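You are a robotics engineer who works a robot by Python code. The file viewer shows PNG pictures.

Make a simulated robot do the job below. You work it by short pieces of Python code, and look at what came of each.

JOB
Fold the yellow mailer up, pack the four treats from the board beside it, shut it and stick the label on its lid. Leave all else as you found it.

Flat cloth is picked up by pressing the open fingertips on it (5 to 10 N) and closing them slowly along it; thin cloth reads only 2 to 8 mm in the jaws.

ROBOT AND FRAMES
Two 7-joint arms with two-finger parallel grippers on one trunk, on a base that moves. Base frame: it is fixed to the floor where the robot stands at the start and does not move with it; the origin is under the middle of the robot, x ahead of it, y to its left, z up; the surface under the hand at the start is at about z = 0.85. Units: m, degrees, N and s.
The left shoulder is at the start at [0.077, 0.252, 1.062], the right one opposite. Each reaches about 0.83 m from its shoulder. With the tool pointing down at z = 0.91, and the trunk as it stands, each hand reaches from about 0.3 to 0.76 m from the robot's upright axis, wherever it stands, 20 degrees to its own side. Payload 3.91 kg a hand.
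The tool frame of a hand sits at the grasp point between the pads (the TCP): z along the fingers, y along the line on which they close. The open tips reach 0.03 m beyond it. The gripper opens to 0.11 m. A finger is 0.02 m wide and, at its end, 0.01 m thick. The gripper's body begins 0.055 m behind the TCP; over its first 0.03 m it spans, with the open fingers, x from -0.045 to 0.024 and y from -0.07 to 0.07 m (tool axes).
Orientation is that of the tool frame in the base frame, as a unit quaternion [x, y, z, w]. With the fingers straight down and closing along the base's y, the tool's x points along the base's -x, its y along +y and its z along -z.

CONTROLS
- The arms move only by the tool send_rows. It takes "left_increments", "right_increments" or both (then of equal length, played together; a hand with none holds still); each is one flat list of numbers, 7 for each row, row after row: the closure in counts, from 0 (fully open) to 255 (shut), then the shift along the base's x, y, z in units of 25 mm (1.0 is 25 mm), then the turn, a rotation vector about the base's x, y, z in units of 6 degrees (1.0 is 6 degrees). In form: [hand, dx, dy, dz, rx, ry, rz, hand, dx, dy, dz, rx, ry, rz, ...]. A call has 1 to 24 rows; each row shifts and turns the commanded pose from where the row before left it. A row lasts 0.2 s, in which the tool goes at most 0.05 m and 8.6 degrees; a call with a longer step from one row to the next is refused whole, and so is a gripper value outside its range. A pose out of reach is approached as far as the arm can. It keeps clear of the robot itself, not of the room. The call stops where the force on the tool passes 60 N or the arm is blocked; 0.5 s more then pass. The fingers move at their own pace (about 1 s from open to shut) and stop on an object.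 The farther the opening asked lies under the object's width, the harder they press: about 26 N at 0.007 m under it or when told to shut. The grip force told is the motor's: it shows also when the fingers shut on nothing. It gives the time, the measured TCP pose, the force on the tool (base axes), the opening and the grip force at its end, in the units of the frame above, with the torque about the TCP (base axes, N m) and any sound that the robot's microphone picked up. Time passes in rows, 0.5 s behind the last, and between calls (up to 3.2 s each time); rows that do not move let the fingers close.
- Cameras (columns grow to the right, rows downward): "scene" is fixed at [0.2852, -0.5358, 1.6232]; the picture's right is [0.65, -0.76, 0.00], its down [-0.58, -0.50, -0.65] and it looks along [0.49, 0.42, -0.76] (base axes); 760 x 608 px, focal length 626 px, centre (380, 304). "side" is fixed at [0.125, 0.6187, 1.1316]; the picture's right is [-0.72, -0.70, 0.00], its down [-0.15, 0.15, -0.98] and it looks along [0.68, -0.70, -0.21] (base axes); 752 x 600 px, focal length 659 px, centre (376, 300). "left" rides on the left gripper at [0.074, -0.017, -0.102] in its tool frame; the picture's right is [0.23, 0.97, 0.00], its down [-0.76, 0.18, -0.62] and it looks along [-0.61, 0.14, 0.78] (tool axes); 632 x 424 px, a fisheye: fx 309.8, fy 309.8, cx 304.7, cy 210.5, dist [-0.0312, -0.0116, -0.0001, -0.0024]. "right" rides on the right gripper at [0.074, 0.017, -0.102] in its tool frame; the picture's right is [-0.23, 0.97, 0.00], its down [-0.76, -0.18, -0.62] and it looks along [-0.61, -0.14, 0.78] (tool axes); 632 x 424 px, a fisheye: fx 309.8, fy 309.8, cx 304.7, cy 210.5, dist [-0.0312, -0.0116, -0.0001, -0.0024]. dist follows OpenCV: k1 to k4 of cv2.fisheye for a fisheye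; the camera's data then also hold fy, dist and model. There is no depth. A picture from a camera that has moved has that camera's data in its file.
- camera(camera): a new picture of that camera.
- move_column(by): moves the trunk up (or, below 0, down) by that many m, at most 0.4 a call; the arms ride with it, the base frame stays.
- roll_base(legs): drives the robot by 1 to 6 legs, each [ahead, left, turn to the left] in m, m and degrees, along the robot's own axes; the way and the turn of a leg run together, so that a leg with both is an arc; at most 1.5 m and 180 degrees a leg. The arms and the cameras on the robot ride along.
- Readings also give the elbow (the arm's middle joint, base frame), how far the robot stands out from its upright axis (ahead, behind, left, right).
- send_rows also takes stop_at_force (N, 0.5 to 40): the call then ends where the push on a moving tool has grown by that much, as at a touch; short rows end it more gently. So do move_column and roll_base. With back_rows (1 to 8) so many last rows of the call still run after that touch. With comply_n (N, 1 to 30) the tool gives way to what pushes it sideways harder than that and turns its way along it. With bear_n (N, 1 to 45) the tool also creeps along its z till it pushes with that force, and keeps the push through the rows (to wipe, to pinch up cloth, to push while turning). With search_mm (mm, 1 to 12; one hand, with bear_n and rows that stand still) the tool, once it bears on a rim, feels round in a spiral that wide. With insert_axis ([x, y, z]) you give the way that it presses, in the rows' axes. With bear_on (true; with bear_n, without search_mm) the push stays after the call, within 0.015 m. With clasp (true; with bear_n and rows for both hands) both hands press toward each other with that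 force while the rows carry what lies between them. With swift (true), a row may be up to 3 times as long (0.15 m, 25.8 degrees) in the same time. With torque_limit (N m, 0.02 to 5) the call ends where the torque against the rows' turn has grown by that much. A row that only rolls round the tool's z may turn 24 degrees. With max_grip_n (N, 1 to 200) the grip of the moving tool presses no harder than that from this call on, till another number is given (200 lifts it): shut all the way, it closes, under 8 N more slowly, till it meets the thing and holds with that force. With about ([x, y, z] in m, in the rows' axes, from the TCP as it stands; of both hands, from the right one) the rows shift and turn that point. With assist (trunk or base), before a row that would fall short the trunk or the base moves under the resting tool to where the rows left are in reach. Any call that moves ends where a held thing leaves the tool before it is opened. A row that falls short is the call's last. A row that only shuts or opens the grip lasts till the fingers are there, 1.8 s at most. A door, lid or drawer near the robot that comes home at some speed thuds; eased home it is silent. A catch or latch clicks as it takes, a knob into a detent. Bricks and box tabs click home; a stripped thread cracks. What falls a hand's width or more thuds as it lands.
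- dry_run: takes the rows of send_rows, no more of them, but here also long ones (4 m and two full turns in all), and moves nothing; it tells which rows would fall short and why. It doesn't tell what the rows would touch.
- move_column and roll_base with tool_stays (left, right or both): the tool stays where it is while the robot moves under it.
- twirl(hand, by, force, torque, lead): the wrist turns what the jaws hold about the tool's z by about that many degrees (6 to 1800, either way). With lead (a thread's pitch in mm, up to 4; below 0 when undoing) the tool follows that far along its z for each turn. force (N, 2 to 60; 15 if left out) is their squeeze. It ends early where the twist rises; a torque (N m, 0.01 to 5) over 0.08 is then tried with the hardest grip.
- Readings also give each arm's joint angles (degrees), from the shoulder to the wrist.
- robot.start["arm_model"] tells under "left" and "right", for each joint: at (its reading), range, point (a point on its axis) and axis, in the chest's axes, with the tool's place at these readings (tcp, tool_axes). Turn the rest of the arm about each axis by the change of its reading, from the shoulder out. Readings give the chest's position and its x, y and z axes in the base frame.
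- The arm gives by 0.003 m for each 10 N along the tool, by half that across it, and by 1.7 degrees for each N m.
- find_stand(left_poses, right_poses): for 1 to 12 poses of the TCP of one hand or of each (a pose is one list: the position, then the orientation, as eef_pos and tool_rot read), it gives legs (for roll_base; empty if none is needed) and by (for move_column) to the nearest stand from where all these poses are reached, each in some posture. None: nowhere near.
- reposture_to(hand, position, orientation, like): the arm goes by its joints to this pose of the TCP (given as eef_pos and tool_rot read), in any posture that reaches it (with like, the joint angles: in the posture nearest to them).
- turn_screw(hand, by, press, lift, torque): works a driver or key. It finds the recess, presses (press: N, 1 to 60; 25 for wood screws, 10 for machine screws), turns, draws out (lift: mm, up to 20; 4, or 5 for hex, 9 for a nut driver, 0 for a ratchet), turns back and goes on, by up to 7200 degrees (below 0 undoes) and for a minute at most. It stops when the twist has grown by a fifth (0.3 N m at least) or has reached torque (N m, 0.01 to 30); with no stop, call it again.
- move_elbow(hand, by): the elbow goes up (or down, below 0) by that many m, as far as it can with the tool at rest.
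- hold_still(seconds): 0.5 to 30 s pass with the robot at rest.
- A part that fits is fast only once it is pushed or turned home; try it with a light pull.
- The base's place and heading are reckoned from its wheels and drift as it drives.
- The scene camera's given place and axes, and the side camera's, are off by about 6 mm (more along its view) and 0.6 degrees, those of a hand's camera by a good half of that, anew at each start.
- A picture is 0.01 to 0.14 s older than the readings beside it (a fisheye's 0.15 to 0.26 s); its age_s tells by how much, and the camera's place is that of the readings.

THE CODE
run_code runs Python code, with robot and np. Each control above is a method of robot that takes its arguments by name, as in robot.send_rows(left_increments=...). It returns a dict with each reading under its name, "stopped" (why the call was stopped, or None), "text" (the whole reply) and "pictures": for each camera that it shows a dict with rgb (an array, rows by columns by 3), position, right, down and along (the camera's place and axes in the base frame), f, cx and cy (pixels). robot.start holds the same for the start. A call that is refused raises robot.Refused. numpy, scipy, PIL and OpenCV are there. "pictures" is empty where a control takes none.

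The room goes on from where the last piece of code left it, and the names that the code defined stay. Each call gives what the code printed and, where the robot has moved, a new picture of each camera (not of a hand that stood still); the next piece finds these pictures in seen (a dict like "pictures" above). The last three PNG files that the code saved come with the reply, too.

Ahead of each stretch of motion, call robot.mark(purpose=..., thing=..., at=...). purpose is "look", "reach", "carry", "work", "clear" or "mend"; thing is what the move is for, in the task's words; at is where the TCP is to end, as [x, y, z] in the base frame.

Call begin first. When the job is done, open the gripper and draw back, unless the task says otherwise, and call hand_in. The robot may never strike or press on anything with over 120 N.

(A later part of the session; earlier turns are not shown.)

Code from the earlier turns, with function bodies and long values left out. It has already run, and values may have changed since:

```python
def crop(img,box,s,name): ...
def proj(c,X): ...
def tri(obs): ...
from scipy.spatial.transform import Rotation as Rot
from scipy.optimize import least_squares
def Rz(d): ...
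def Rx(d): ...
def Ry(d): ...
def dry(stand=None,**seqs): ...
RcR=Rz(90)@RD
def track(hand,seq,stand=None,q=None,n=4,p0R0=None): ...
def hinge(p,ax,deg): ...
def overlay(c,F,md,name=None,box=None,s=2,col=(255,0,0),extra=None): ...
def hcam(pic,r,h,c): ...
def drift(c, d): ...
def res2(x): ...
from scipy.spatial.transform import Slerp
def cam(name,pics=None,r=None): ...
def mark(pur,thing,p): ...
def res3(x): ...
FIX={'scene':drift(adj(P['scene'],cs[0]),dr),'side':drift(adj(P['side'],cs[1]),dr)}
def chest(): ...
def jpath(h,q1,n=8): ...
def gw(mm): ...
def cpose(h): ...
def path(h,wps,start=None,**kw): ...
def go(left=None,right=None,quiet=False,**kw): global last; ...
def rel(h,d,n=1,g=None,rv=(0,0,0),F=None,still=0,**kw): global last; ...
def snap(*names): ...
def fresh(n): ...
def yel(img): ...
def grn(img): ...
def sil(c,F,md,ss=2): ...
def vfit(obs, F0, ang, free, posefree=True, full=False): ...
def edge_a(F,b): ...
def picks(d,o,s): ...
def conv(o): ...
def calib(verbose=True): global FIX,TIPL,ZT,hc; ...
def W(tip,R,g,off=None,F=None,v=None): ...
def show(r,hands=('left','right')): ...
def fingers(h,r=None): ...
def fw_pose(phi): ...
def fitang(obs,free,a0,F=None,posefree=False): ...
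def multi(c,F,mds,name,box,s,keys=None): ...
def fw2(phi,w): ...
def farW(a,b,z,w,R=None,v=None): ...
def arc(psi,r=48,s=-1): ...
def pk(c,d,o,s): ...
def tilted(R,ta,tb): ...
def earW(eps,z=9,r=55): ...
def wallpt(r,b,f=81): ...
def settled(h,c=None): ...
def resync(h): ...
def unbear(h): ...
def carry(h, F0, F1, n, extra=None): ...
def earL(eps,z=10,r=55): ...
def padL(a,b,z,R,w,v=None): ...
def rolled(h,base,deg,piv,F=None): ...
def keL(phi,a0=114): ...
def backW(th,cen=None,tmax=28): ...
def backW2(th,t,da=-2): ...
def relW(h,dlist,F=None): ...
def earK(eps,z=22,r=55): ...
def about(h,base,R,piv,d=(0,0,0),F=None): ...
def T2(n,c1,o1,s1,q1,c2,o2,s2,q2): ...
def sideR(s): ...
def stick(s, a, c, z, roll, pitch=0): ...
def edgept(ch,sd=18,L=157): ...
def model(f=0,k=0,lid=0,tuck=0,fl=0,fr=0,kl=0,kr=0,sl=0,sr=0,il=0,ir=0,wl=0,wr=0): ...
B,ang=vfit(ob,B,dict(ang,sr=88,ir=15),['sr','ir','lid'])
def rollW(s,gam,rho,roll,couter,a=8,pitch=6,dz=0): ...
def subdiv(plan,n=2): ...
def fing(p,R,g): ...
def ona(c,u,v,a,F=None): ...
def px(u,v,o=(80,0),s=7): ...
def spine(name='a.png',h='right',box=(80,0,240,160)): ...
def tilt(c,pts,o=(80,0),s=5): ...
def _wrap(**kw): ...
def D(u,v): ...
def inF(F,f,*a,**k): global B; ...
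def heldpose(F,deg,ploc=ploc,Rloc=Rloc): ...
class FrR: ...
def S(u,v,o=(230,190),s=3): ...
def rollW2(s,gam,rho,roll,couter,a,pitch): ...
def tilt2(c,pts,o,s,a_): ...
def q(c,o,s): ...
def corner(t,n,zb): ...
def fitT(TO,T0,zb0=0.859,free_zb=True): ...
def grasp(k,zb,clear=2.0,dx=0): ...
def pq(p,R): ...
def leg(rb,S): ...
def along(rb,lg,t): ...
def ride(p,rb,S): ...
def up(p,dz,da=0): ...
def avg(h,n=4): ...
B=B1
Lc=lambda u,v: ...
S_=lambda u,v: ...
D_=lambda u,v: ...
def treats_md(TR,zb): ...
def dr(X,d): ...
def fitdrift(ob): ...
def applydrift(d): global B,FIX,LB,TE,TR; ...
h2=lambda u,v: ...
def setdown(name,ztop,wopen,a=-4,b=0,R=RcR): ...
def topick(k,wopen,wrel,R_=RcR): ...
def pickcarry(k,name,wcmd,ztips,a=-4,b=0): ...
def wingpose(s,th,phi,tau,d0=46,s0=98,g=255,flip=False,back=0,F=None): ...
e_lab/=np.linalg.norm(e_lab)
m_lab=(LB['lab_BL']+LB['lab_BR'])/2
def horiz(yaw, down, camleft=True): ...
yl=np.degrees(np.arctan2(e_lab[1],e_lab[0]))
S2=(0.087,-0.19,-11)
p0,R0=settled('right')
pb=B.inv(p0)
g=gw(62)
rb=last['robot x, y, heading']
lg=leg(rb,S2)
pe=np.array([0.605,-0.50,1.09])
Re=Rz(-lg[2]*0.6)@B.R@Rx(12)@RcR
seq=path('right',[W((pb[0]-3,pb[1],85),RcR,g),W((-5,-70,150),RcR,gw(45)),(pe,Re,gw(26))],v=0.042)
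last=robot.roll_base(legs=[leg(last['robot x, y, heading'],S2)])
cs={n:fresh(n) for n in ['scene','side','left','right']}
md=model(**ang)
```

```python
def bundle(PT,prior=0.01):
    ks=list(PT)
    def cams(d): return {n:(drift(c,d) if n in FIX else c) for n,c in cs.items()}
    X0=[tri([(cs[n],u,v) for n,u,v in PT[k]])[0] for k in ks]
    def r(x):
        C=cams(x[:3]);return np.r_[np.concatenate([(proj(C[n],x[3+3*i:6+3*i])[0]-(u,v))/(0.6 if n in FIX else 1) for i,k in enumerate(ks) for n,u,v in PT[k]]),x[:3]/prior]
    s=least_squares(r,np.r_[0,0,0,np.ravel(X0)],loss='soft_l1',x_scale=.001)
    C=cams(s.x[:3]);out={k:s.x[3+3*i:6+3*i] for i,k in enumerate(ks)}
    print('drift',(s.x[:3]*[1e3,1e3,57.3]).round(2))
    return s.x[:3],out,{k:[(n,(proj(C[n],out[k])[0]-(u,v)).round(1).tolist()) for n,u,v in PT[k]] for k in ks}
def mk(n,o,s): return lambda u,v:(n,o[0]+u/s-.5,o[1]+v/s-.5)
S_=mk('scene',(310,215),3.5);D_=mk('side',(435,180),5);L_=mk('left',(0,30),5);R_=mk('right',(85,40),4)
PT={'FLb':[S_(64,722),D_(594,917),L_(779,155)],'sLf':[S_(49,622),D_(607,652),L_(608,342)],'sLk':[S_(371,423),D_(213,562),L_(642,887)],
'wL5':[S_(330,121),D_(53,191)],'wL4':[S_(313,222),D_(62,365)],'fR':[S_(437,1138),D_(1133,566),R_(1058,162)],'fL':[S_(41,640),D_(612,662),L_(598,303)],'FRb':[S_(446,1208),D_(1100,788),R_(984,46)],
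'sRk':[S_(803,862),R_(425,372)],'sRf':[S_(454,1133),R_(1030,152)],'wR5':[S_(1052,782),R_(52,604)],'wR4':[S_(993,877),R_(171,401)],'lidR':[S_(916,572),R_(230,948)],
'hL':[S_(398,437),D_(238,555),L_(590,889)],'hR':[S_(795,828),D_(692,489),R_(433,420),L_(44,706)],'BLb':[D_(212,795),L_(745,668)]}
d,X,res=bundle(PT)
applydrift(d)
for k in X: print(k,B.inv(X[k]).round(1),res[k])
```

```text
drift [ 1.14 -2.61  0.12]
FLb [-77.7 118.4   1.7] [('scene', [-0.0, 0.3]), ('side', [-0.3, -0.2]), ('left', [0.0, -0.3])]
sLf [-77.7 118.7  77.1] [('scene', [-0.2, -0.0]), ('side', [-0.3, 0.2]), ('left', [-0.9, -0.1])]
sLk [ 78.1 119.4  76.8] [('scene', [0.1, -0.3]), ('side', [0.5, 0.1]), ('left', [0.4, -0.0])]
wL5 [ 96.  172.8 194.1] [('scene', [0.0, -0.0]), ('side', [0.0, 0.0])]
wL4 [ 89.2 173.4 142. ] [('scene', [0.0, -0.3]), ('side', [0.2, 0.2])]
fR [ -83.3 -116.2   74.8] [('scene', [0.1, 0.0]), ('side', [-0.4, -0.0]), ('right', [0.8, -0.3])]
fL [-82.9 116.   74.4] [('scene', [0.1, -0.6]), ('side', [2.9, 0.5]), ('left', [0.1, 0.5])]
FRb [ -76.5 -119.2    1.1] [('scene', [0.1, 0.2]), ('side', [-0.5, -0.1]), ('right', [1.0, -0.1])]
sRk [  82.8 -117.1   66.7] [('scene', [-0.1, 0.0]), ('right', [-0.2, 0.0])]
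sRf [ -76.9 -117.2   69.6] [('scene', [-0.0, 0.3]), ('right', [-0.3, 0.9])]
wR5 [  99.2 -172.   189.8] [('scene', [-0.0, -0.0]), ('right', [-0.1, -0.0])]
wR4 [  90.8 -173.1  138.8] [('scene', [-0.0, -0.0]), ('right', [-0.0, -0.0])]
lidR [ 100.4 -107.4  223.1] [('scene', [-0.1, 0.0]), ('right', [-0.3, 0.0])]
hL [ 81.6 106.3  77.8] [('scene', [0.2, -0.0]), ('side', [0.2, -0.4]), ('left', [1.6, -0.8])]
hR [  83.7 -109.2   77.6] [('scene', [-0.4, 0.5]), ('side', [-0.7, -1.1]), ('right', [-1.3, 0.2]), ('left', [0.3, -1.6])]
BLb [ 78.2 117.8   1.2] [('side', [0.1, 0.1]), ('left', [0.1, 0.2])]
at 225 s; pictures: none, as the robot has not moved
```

```python
HG=[82.5,77.5];CW=107.7;TH0=97.2
g=gw(26)
wr=wingpose(-1,TH0,0,20,s0=96,g=g,back=50);wl=wingpose(1,TH0,0,20,s0=96,g=g,back=50,flip=True)
rs=path('right',[(wr[0]+B.R@np.array([-.05,0,.018]),wr[1],g),wr],v=0.035)
Rl0=cpose('left')[1];sl_=Slerp([0,1],Rot.from_matrix([Rl0,wl[1]]))
ls=path('left',[(B.p((-20,225,262)),sl_(0.6).as_matrix(),g),(wl[0]+B.R@np.array([-.02,.005,.015]),sl_(.95).as_matrix(),g),wl],v=0.04,w=8)
print(len(rs),len(ls));n=max(len(rs),len(ls))
rs=path('right',[(wr[0]+B.R@np.array([-.05,0,.018]),wr[1],g),wr],v=0.035,nmin=n)
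print(dry(left=ls,right=rs))
mark('reach','yellow mailer: lid wings',wr[0])
go(left=ls,right=rs)
cs={n:fresh(n) for n in ['scene','side','left','right']}
def lidmd(th,pl=0,pr=0,ps=0):
    t=np.radians(th);u=np.array([-np.cos(t),0,np.sin(t)]);n=np.array([-np.sin(t),0,-np.cos(t)]);h=np.array([HG[0],0,HG[1]]);e=np.array([0,1.,0]);out={}
    out['lid']=np.array([h+e*CW,h-e*CW,h-e*CW+147*u,h+e*CW+147*u])
    for s,nm,ph in((1,'L',pl),(-1,'R',pr)):
        f=np.radians(ph);dv=s*e*np.cos(f)+n*np.sin(f)
        out['wing'+nm]=np.array([h+s*e*CW+u*a+dv*b for a,b in((1,0),(3,10),(8,21),(22,39),(42,55),(65,65),(116.5,65),(143,0))])
    tv=u*np.cos(np.radians(ps))+n*np.sin(np.radians(ps))
    out['tuck']=np.array([h+147*u+tv*a+e*b for a,b in((0,-104),(48,-103),(61,-97),(66,-85),(66,85),(61,97),(48,103),(0,104))])
    return out
def boxmd():
    out={'front':np.array([(-77.5,116,1.4),(-77.5,-116,1.4),(-83,-116,74.5),(-83,116,74.5)])}
    for s in(1,-1): out['top%d'%s]=np.array([(-75,s*110.6,78.5),(75,s*110.6,78.5),(78,s*119,77.5),(-78,s*119,77.5)]);out['side%d'%s]=np.array([(-77.5,s*118.5,1.4),(78,s*118.5,1.4),(78,s*119,77.5),(-78,s*119,77.5)])
    return out
md={**lidmd(TH0),**boxmd()}
overlay(cs['right'],B,md,'a.png',s=2);overlay(cs['left'],B,md,'b.png',s=2);overlay(cs['scene'],B,md,'c.png',box=(310,150,700,570),s=3);
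```

```text
6 13
every row is in reach
t 227.9 stopped None
left tcp [102.  180.5 244.9] tip [ 98.8 171.2 219.2] z [-0.12 -0.34 -0.93] F [-0.1  0.8  0.2] T [-0.01 -0.01  0.  ] w 0.0261 g 0.1 q [145  18 -98  41 -54 103 -60] el [0.52 0.06 1.18]
right tcp [ 104.6 -178.7  246. ] tip [ 101.3 -169.3  220.4] z [-0.12  0.34 -0.93] F [-0.8 -0.2  0.2] T [-0.01 -0.02 -0.01] w 0.0263 g 0.1 q [ 141   21  -85   43  116 -108  -58] el [ 0.4  -0.6   1.17]
  > stops so far: 1, the hardest at 86 N
at 228 s; pictures: scene, right, left, side, a.png, b.png, c.png
```

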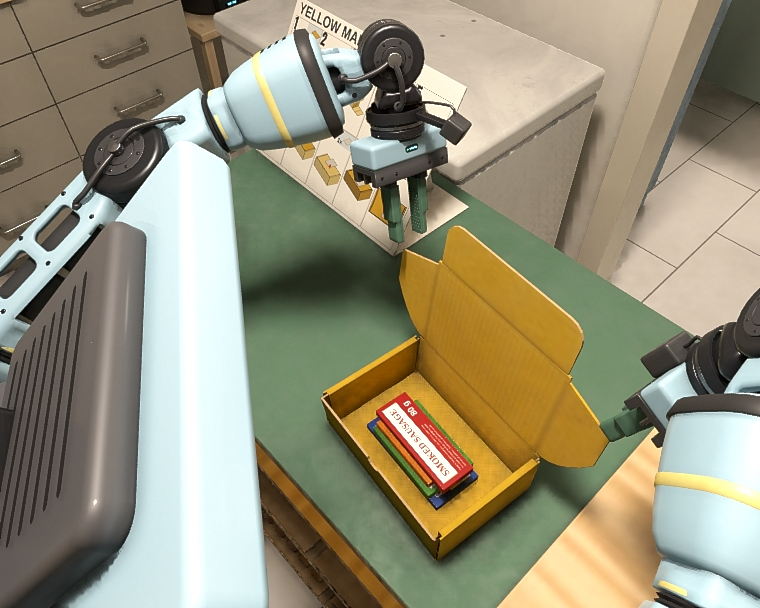

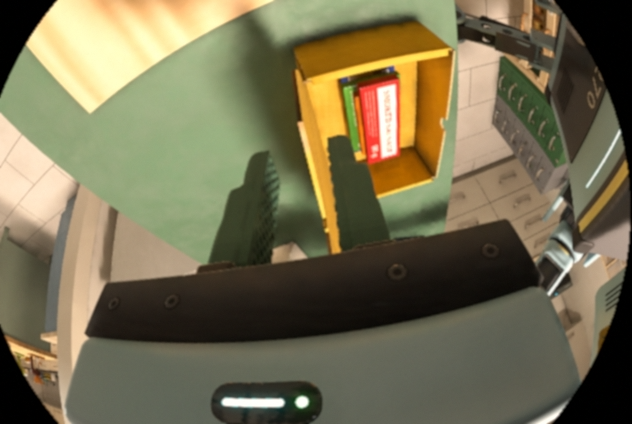

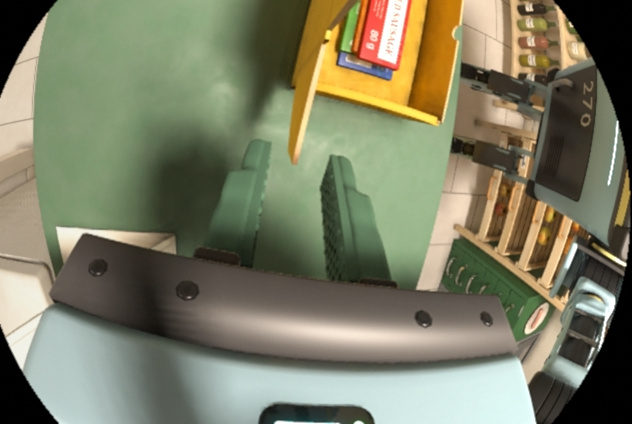

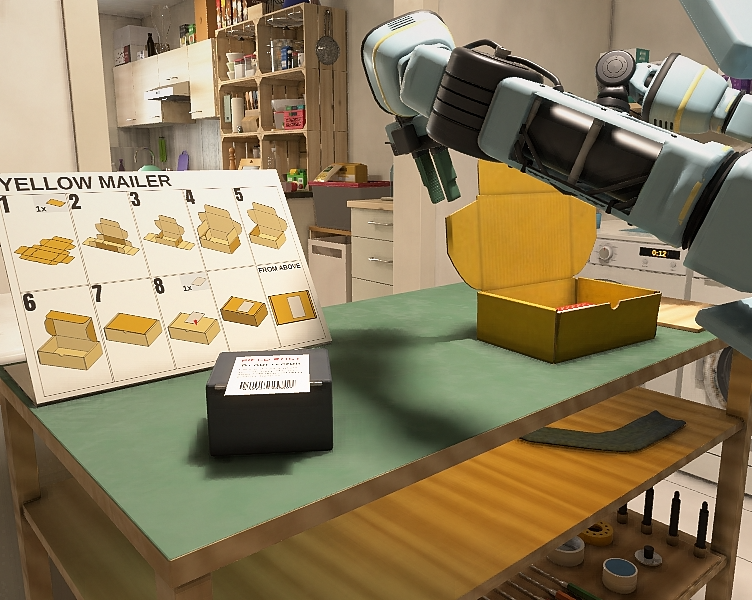

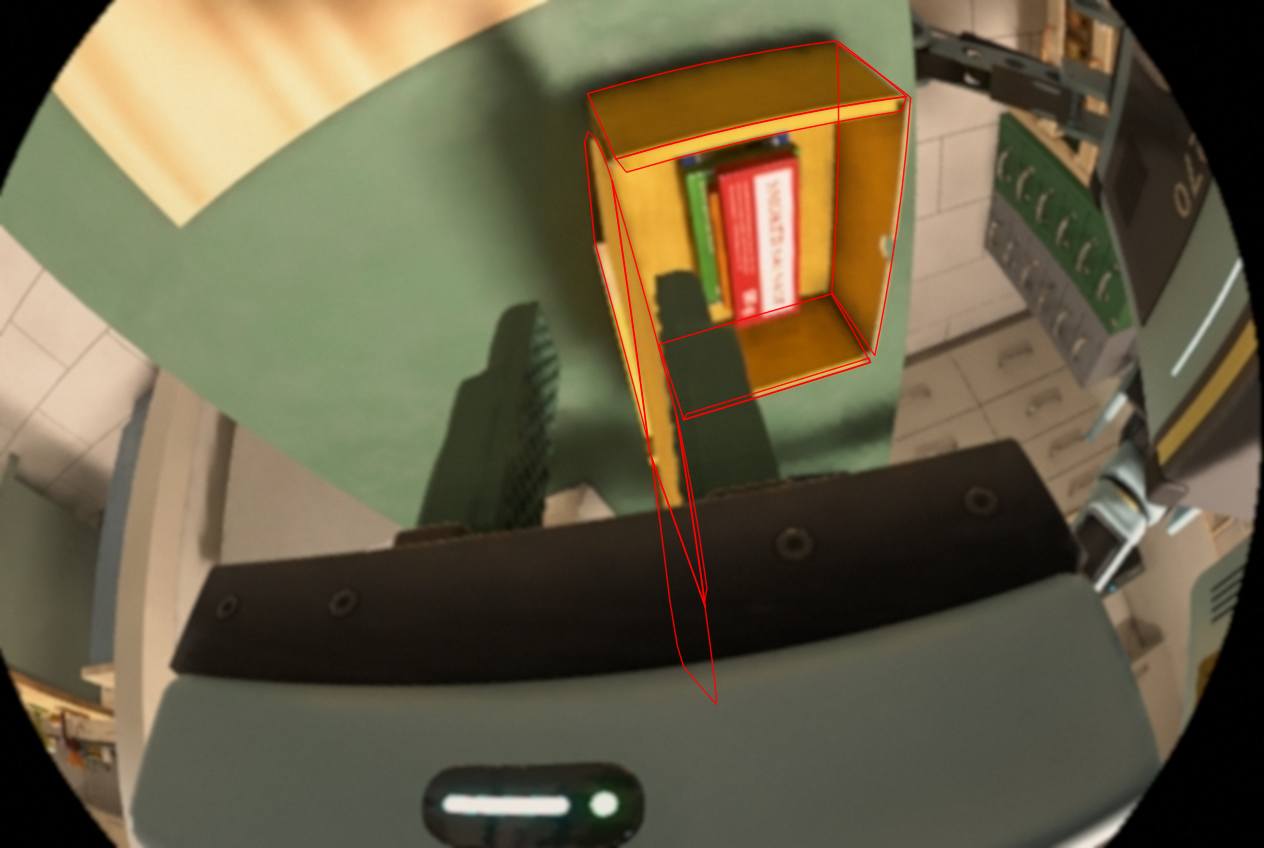

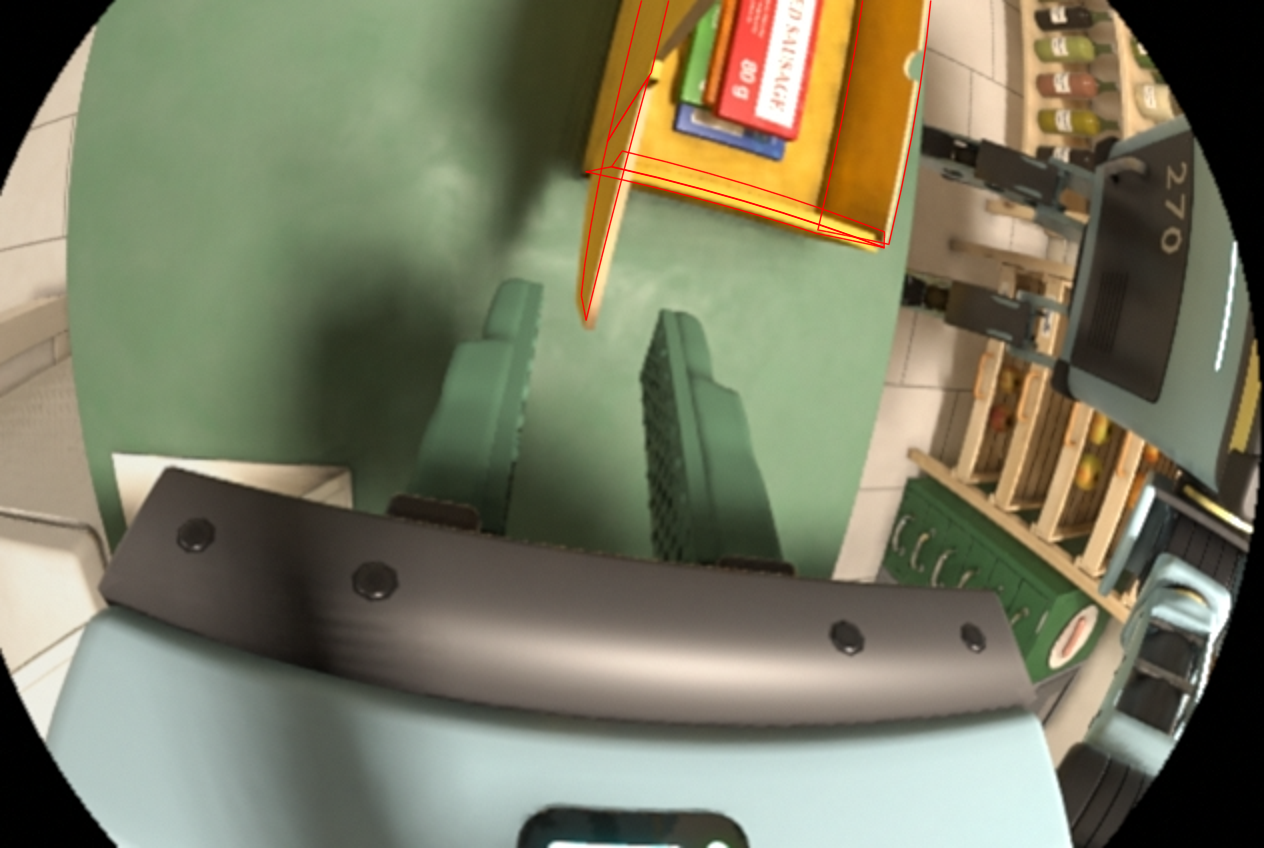

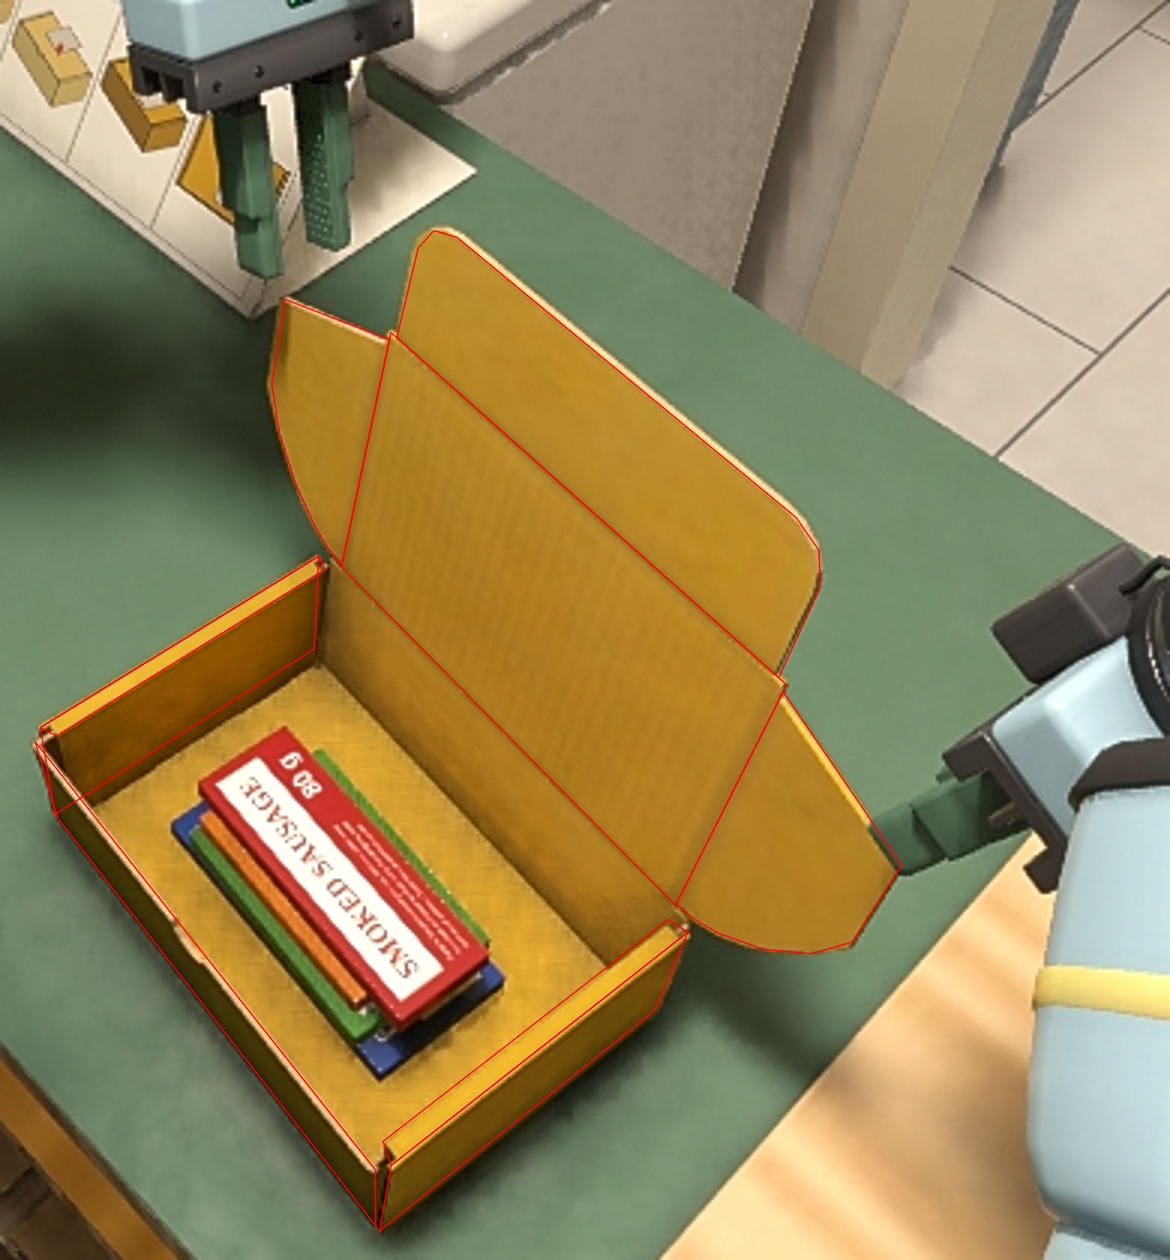

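```python
def both(th,phi,tau,g,back=0): return wingpose(1,th,phi,tau,s0=96,g=g,back=back,flip=True),wingpose(-1,th,phi,tau,s0=96,g=g,back=back)
ins=[both(TH0,0,20,gw(w),b_) for b_,w in((34,24),(16,18),(4,13),(0,11))]
pin=[both(TH0,0,20,255)]*2
fold=[both(TH0-1.5*t_,96*t_,20,255) for t_ in np.r_[0.04,np.linspace(0.11,0.97,12),1]]
close=[both(95.7+(52-95.7)*t_,96-3*t_,20-3*t_,255) for t_ in np.r_[0.07,np.linspace(0.2,0.95,7),1]]
al=ins[-1:]+fold[1::2]+close[1::2]+close[-1:]
print(dry(left=[a for a,b in al],right=[b for a,b in al]))
mark('reach','yellow mailer: lid wings',ins[-1][1][0])
go(left=[a for a,b in ins],right=[b for a,b in ins],quiet=True)
go(left=[a for a,b in pin],right=[b for a,b in pin],max_grip_n=12)
if max(last['left_grip_width'],last['right_grip_width'])<0.004 and min(last['left_grip_width'],last['right_grip_width'])>0.0012:
    mark('work','yellow mailer: fold lid wings',fold[-1][1][0])
    go(left=[a for a,b in fold],right=[b for a,b in fold])
cs={n:fresh(n) for n in ['scene','side','left','right']}
md={**lidmd(95.7,96,96),**boxmd()}
overlay(cs['right'],B,md,'a.png',s=2);overlay(cs['left'],B,md,'b.png',s=2);overlay(cs['scene'],B,md,'c.png',box=(310,150,700,570),s=3);
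```

```text
every row is in reach
t 231.1 stopped None
left tcp [ 95.4 164.9 198.4] tip [ 92.2 155.5 172.7] z [-0.12 -0.34 -0.93] F [-0.3 -3.3 -0.4] T [ 0.06 -0.04  0.02] w 0.0024 g 13.2 q [142  22 -98  53 -55  95 -54] el [0.53 0.08 1.17]
right tcp [  98.1 -162.6  199.7] tip [  94.9 -153.2  174. ] z [-0.12  0.34 -0.93] F [0.8 2.5 0.9] T [ 0.03 -0.09  0.  ] w 0.0022 g 12.9 q [ 137   25  -86   54  116 -100  -53] el [ 0.4  -0.62  1.14]
  > stops so far: 1, the hardest at 86 N
t 234.4 stopped None
left tcp [ 39.  104.8 204.1] tip [ 45.8 105.7 177.4] z [ 0.25  0.03 -0.97] F [ 0.3 -2.6 -2.1] T [-0.03 -0.09 -0.2 ] w 0.0028 g 14.2 q [ 155   20 -106   85  -73   84   67] el [0.5  0.08 1.23]
right tcp [  39.4 -100.2  206.4] tip [  46.1 -101.1  179.7] z [ 0.24 -0.03 -0.97] F [0.3 2.9 2.4] T [0.13 0.13 0.27] w 0.0023 g 13.6 q [ 152   25 -102   88  104  -88   67] el [ 0.37 -0.61  1.22]
  > stops so far: 1, the hardest at 86 N
at 234 s; pictures: scene, right, left, side, a.png, b.png, c.png
```

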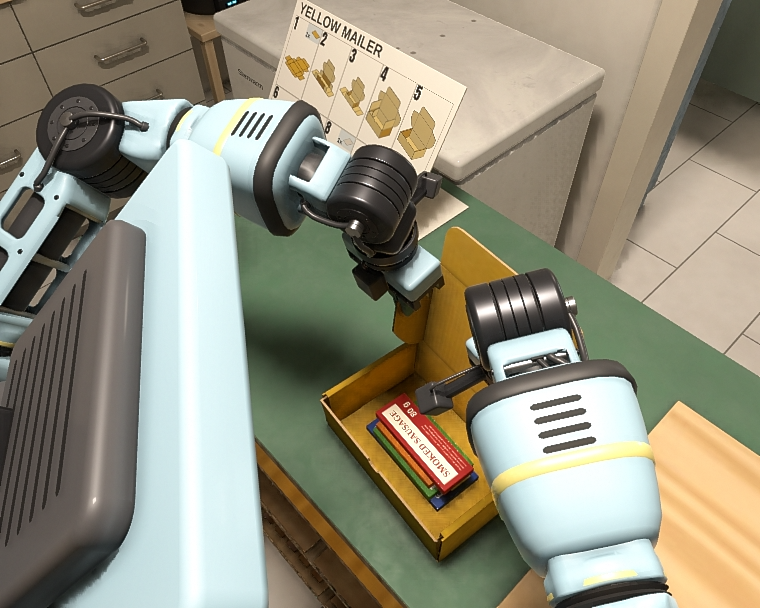

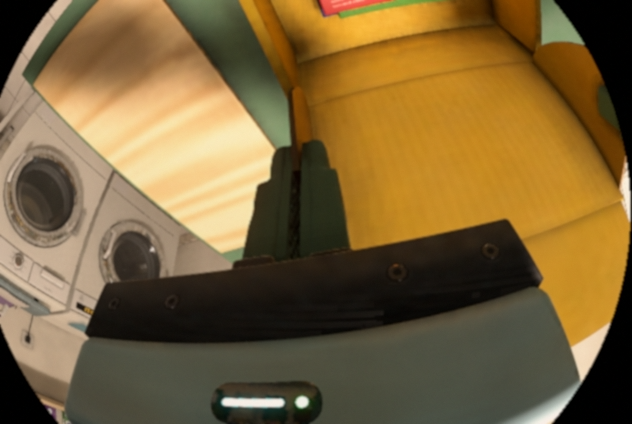

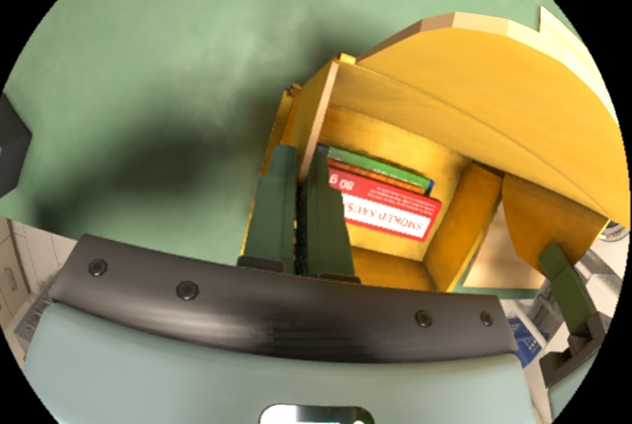

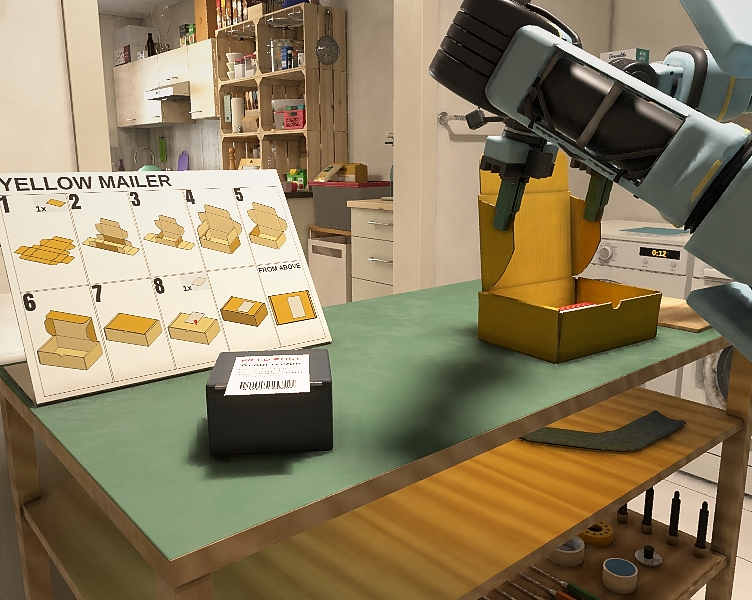

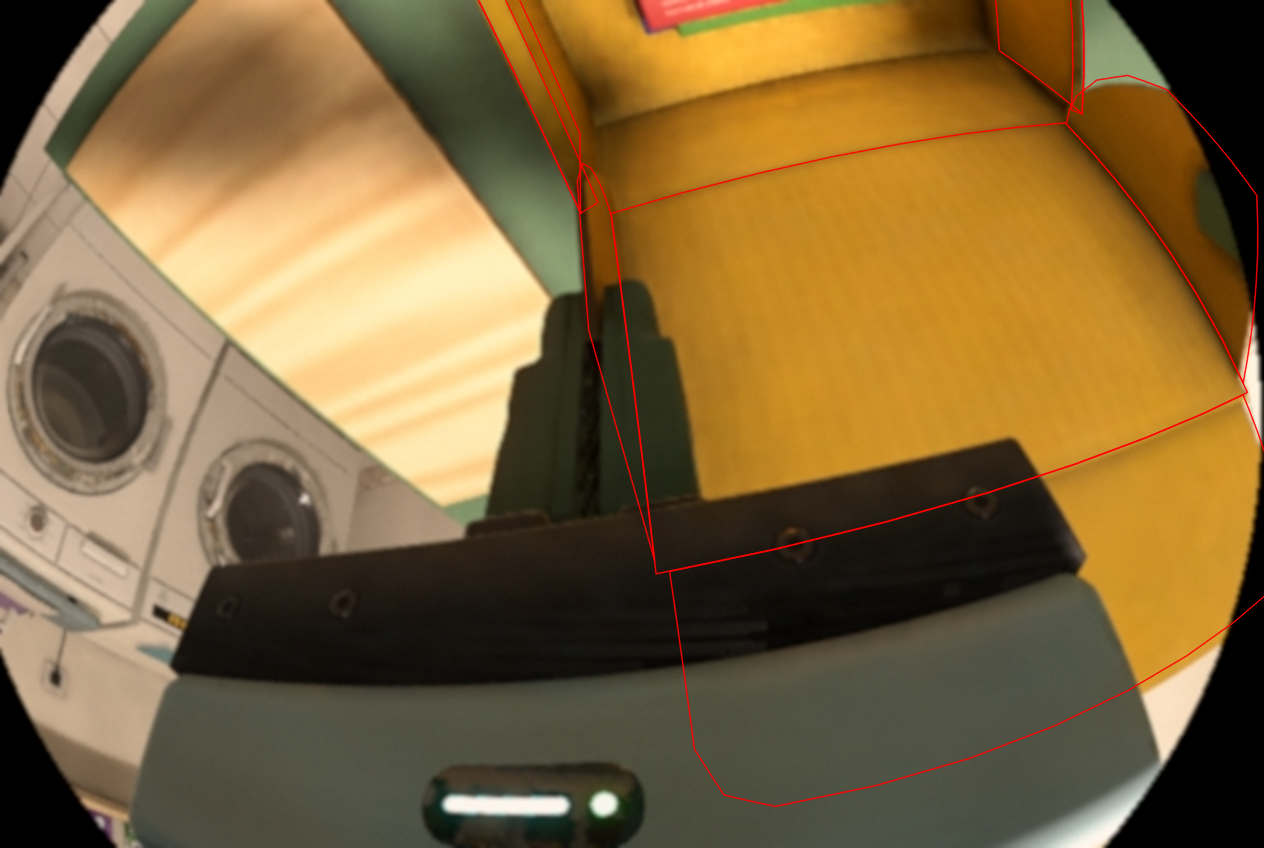

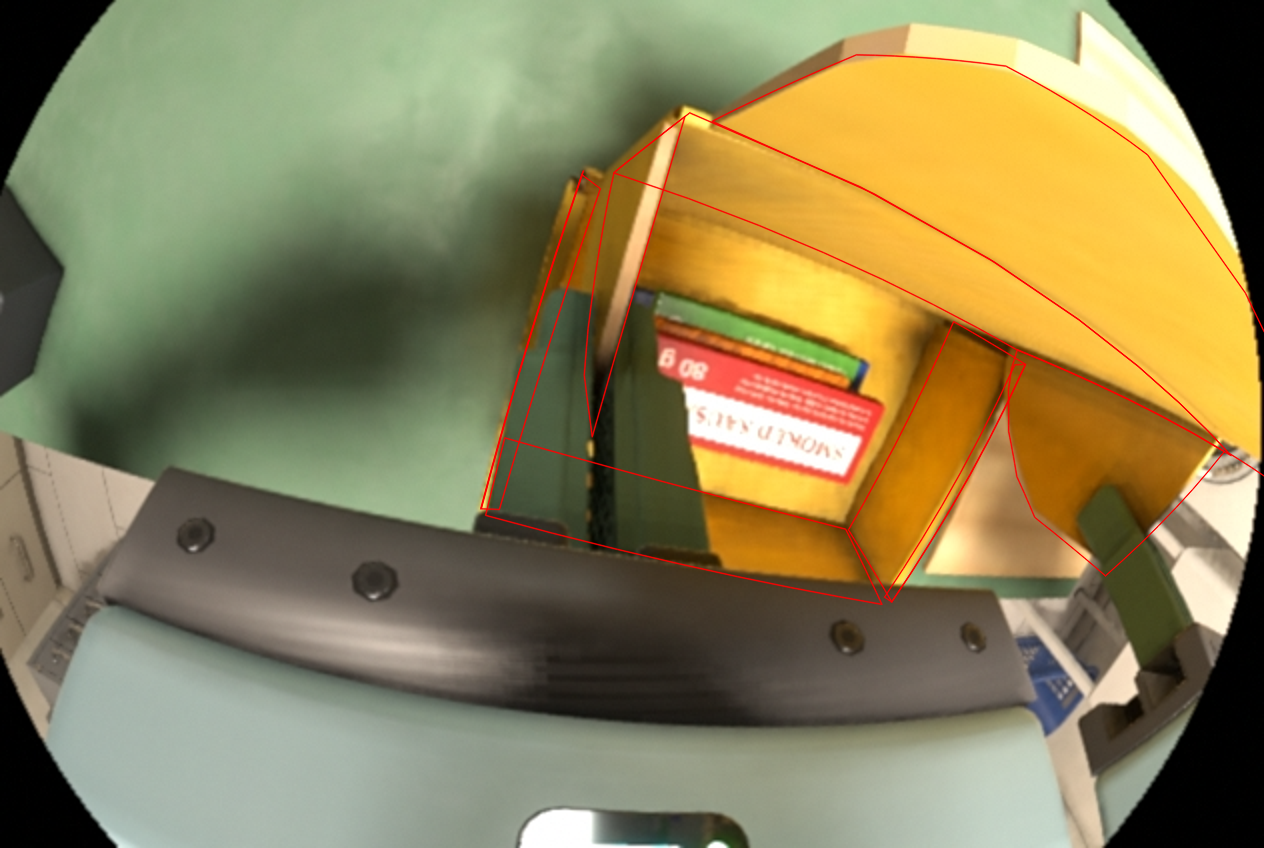

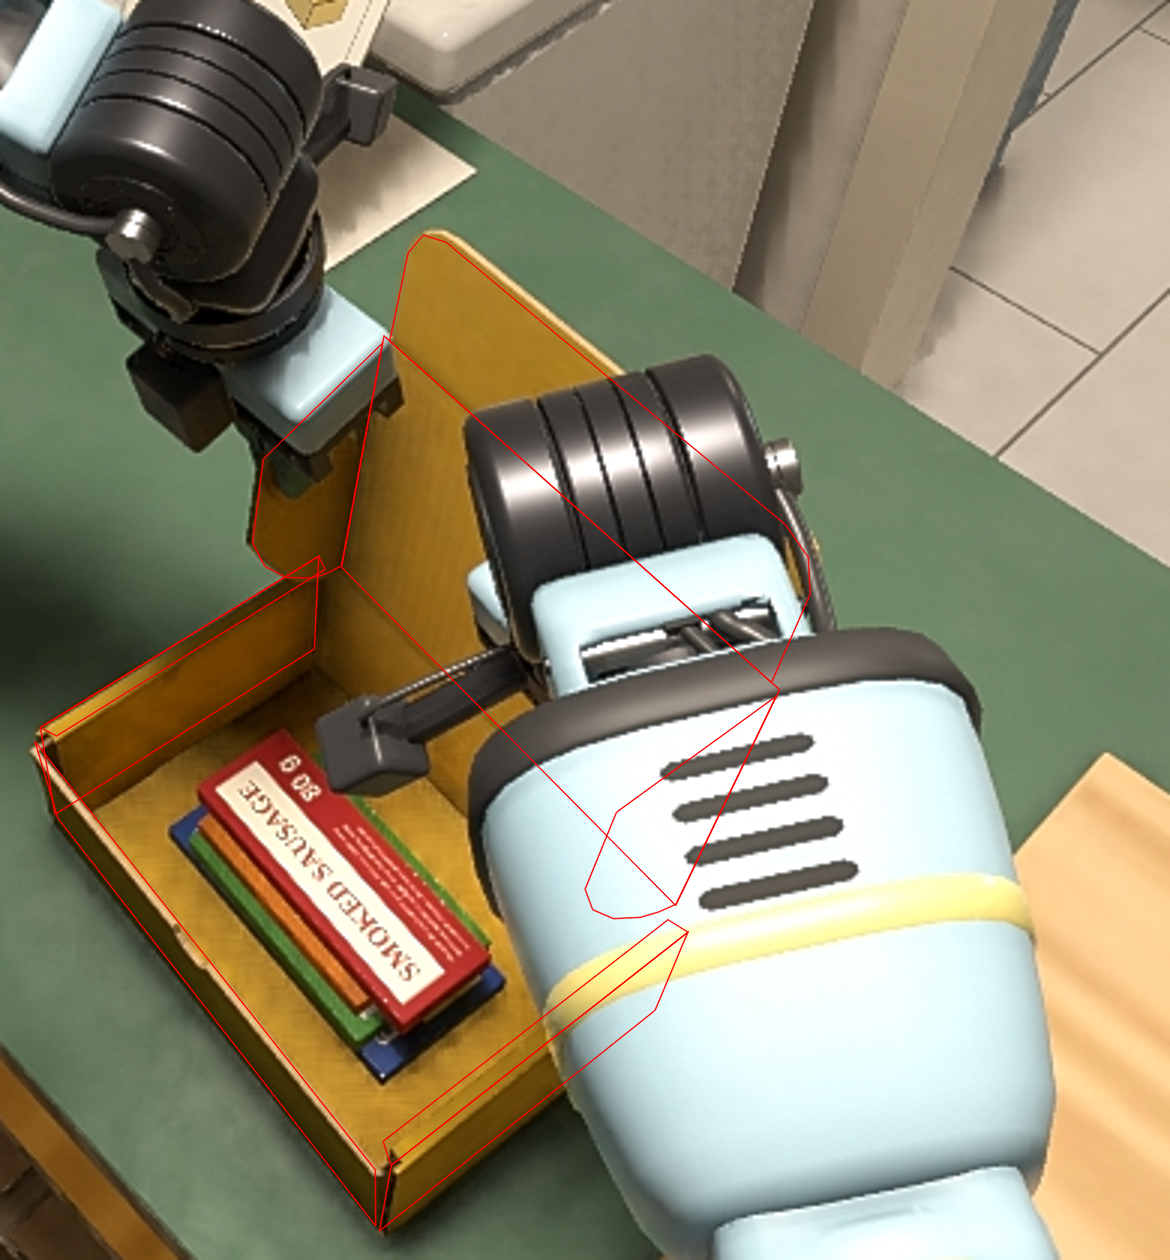

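```python
print(B.inv(settled('left')[0]).round(1),B.inv(settled('right')[0]).round(1),B.inv(cpose('left')[0]).round(1))
close=[both(95.7+(52-95.7)*t_,96-1.5*t_,20-3*t_,255) for t_ in np.r_[0.07,np.linspace(0.2,0.95,7),1]]
mark('work','yellow mailer: lower lid, wings inside',close[-1][1][0])
go(left=[a for a,b in close],right=[b for a,b in close],stop_at_force=12)
cs={n:fresh(n) for n in ['scene','side','left','right']}
md={**lidmd(52,94,94),**boxmd()}
overlay(cs['right'],B,md,'a.png',s=2);overlay(cs['left'],B,md,'b.png',s=2);overlay(cs['side'],B,md,'c.png',box=(435,120,700,380),s=4);
```

```text
[ 39.  104.8 204.3] [  40.6 -101.2  206. ] [ 39.8 101.9 204.2]
t 238.8 stopped None
left tcp [-37.8 105.6 144.7] tip [-15.2 106.3 129.1] z [ 0.82  0.03 -0.57] F [ 2.9 -2.3  1.8] T [ 0.24 -0.24 -0.01] w 0.0028 g 13.1 q [ 150   28 -107  132 -128   87  114] el [0.51 0.12 1.19]
right tcp [ -35.7 -102.3  143.9] tip [ -13.  -102.9  128.3] z [ 0.82 -0.02 -0.57] F [-1.2 -0.7  4.1] T [ 0.03 -0.33  0.11] w 0.0023 g 14.0 q [ 148   33 -106  135   50  -88  112] el [ 0.36 -0.66  1.18]
  > stops so far: 1, the hardest at 86 N
at 239 s; pictures: scene, right, left, side, a.png, b.png, c.png
```

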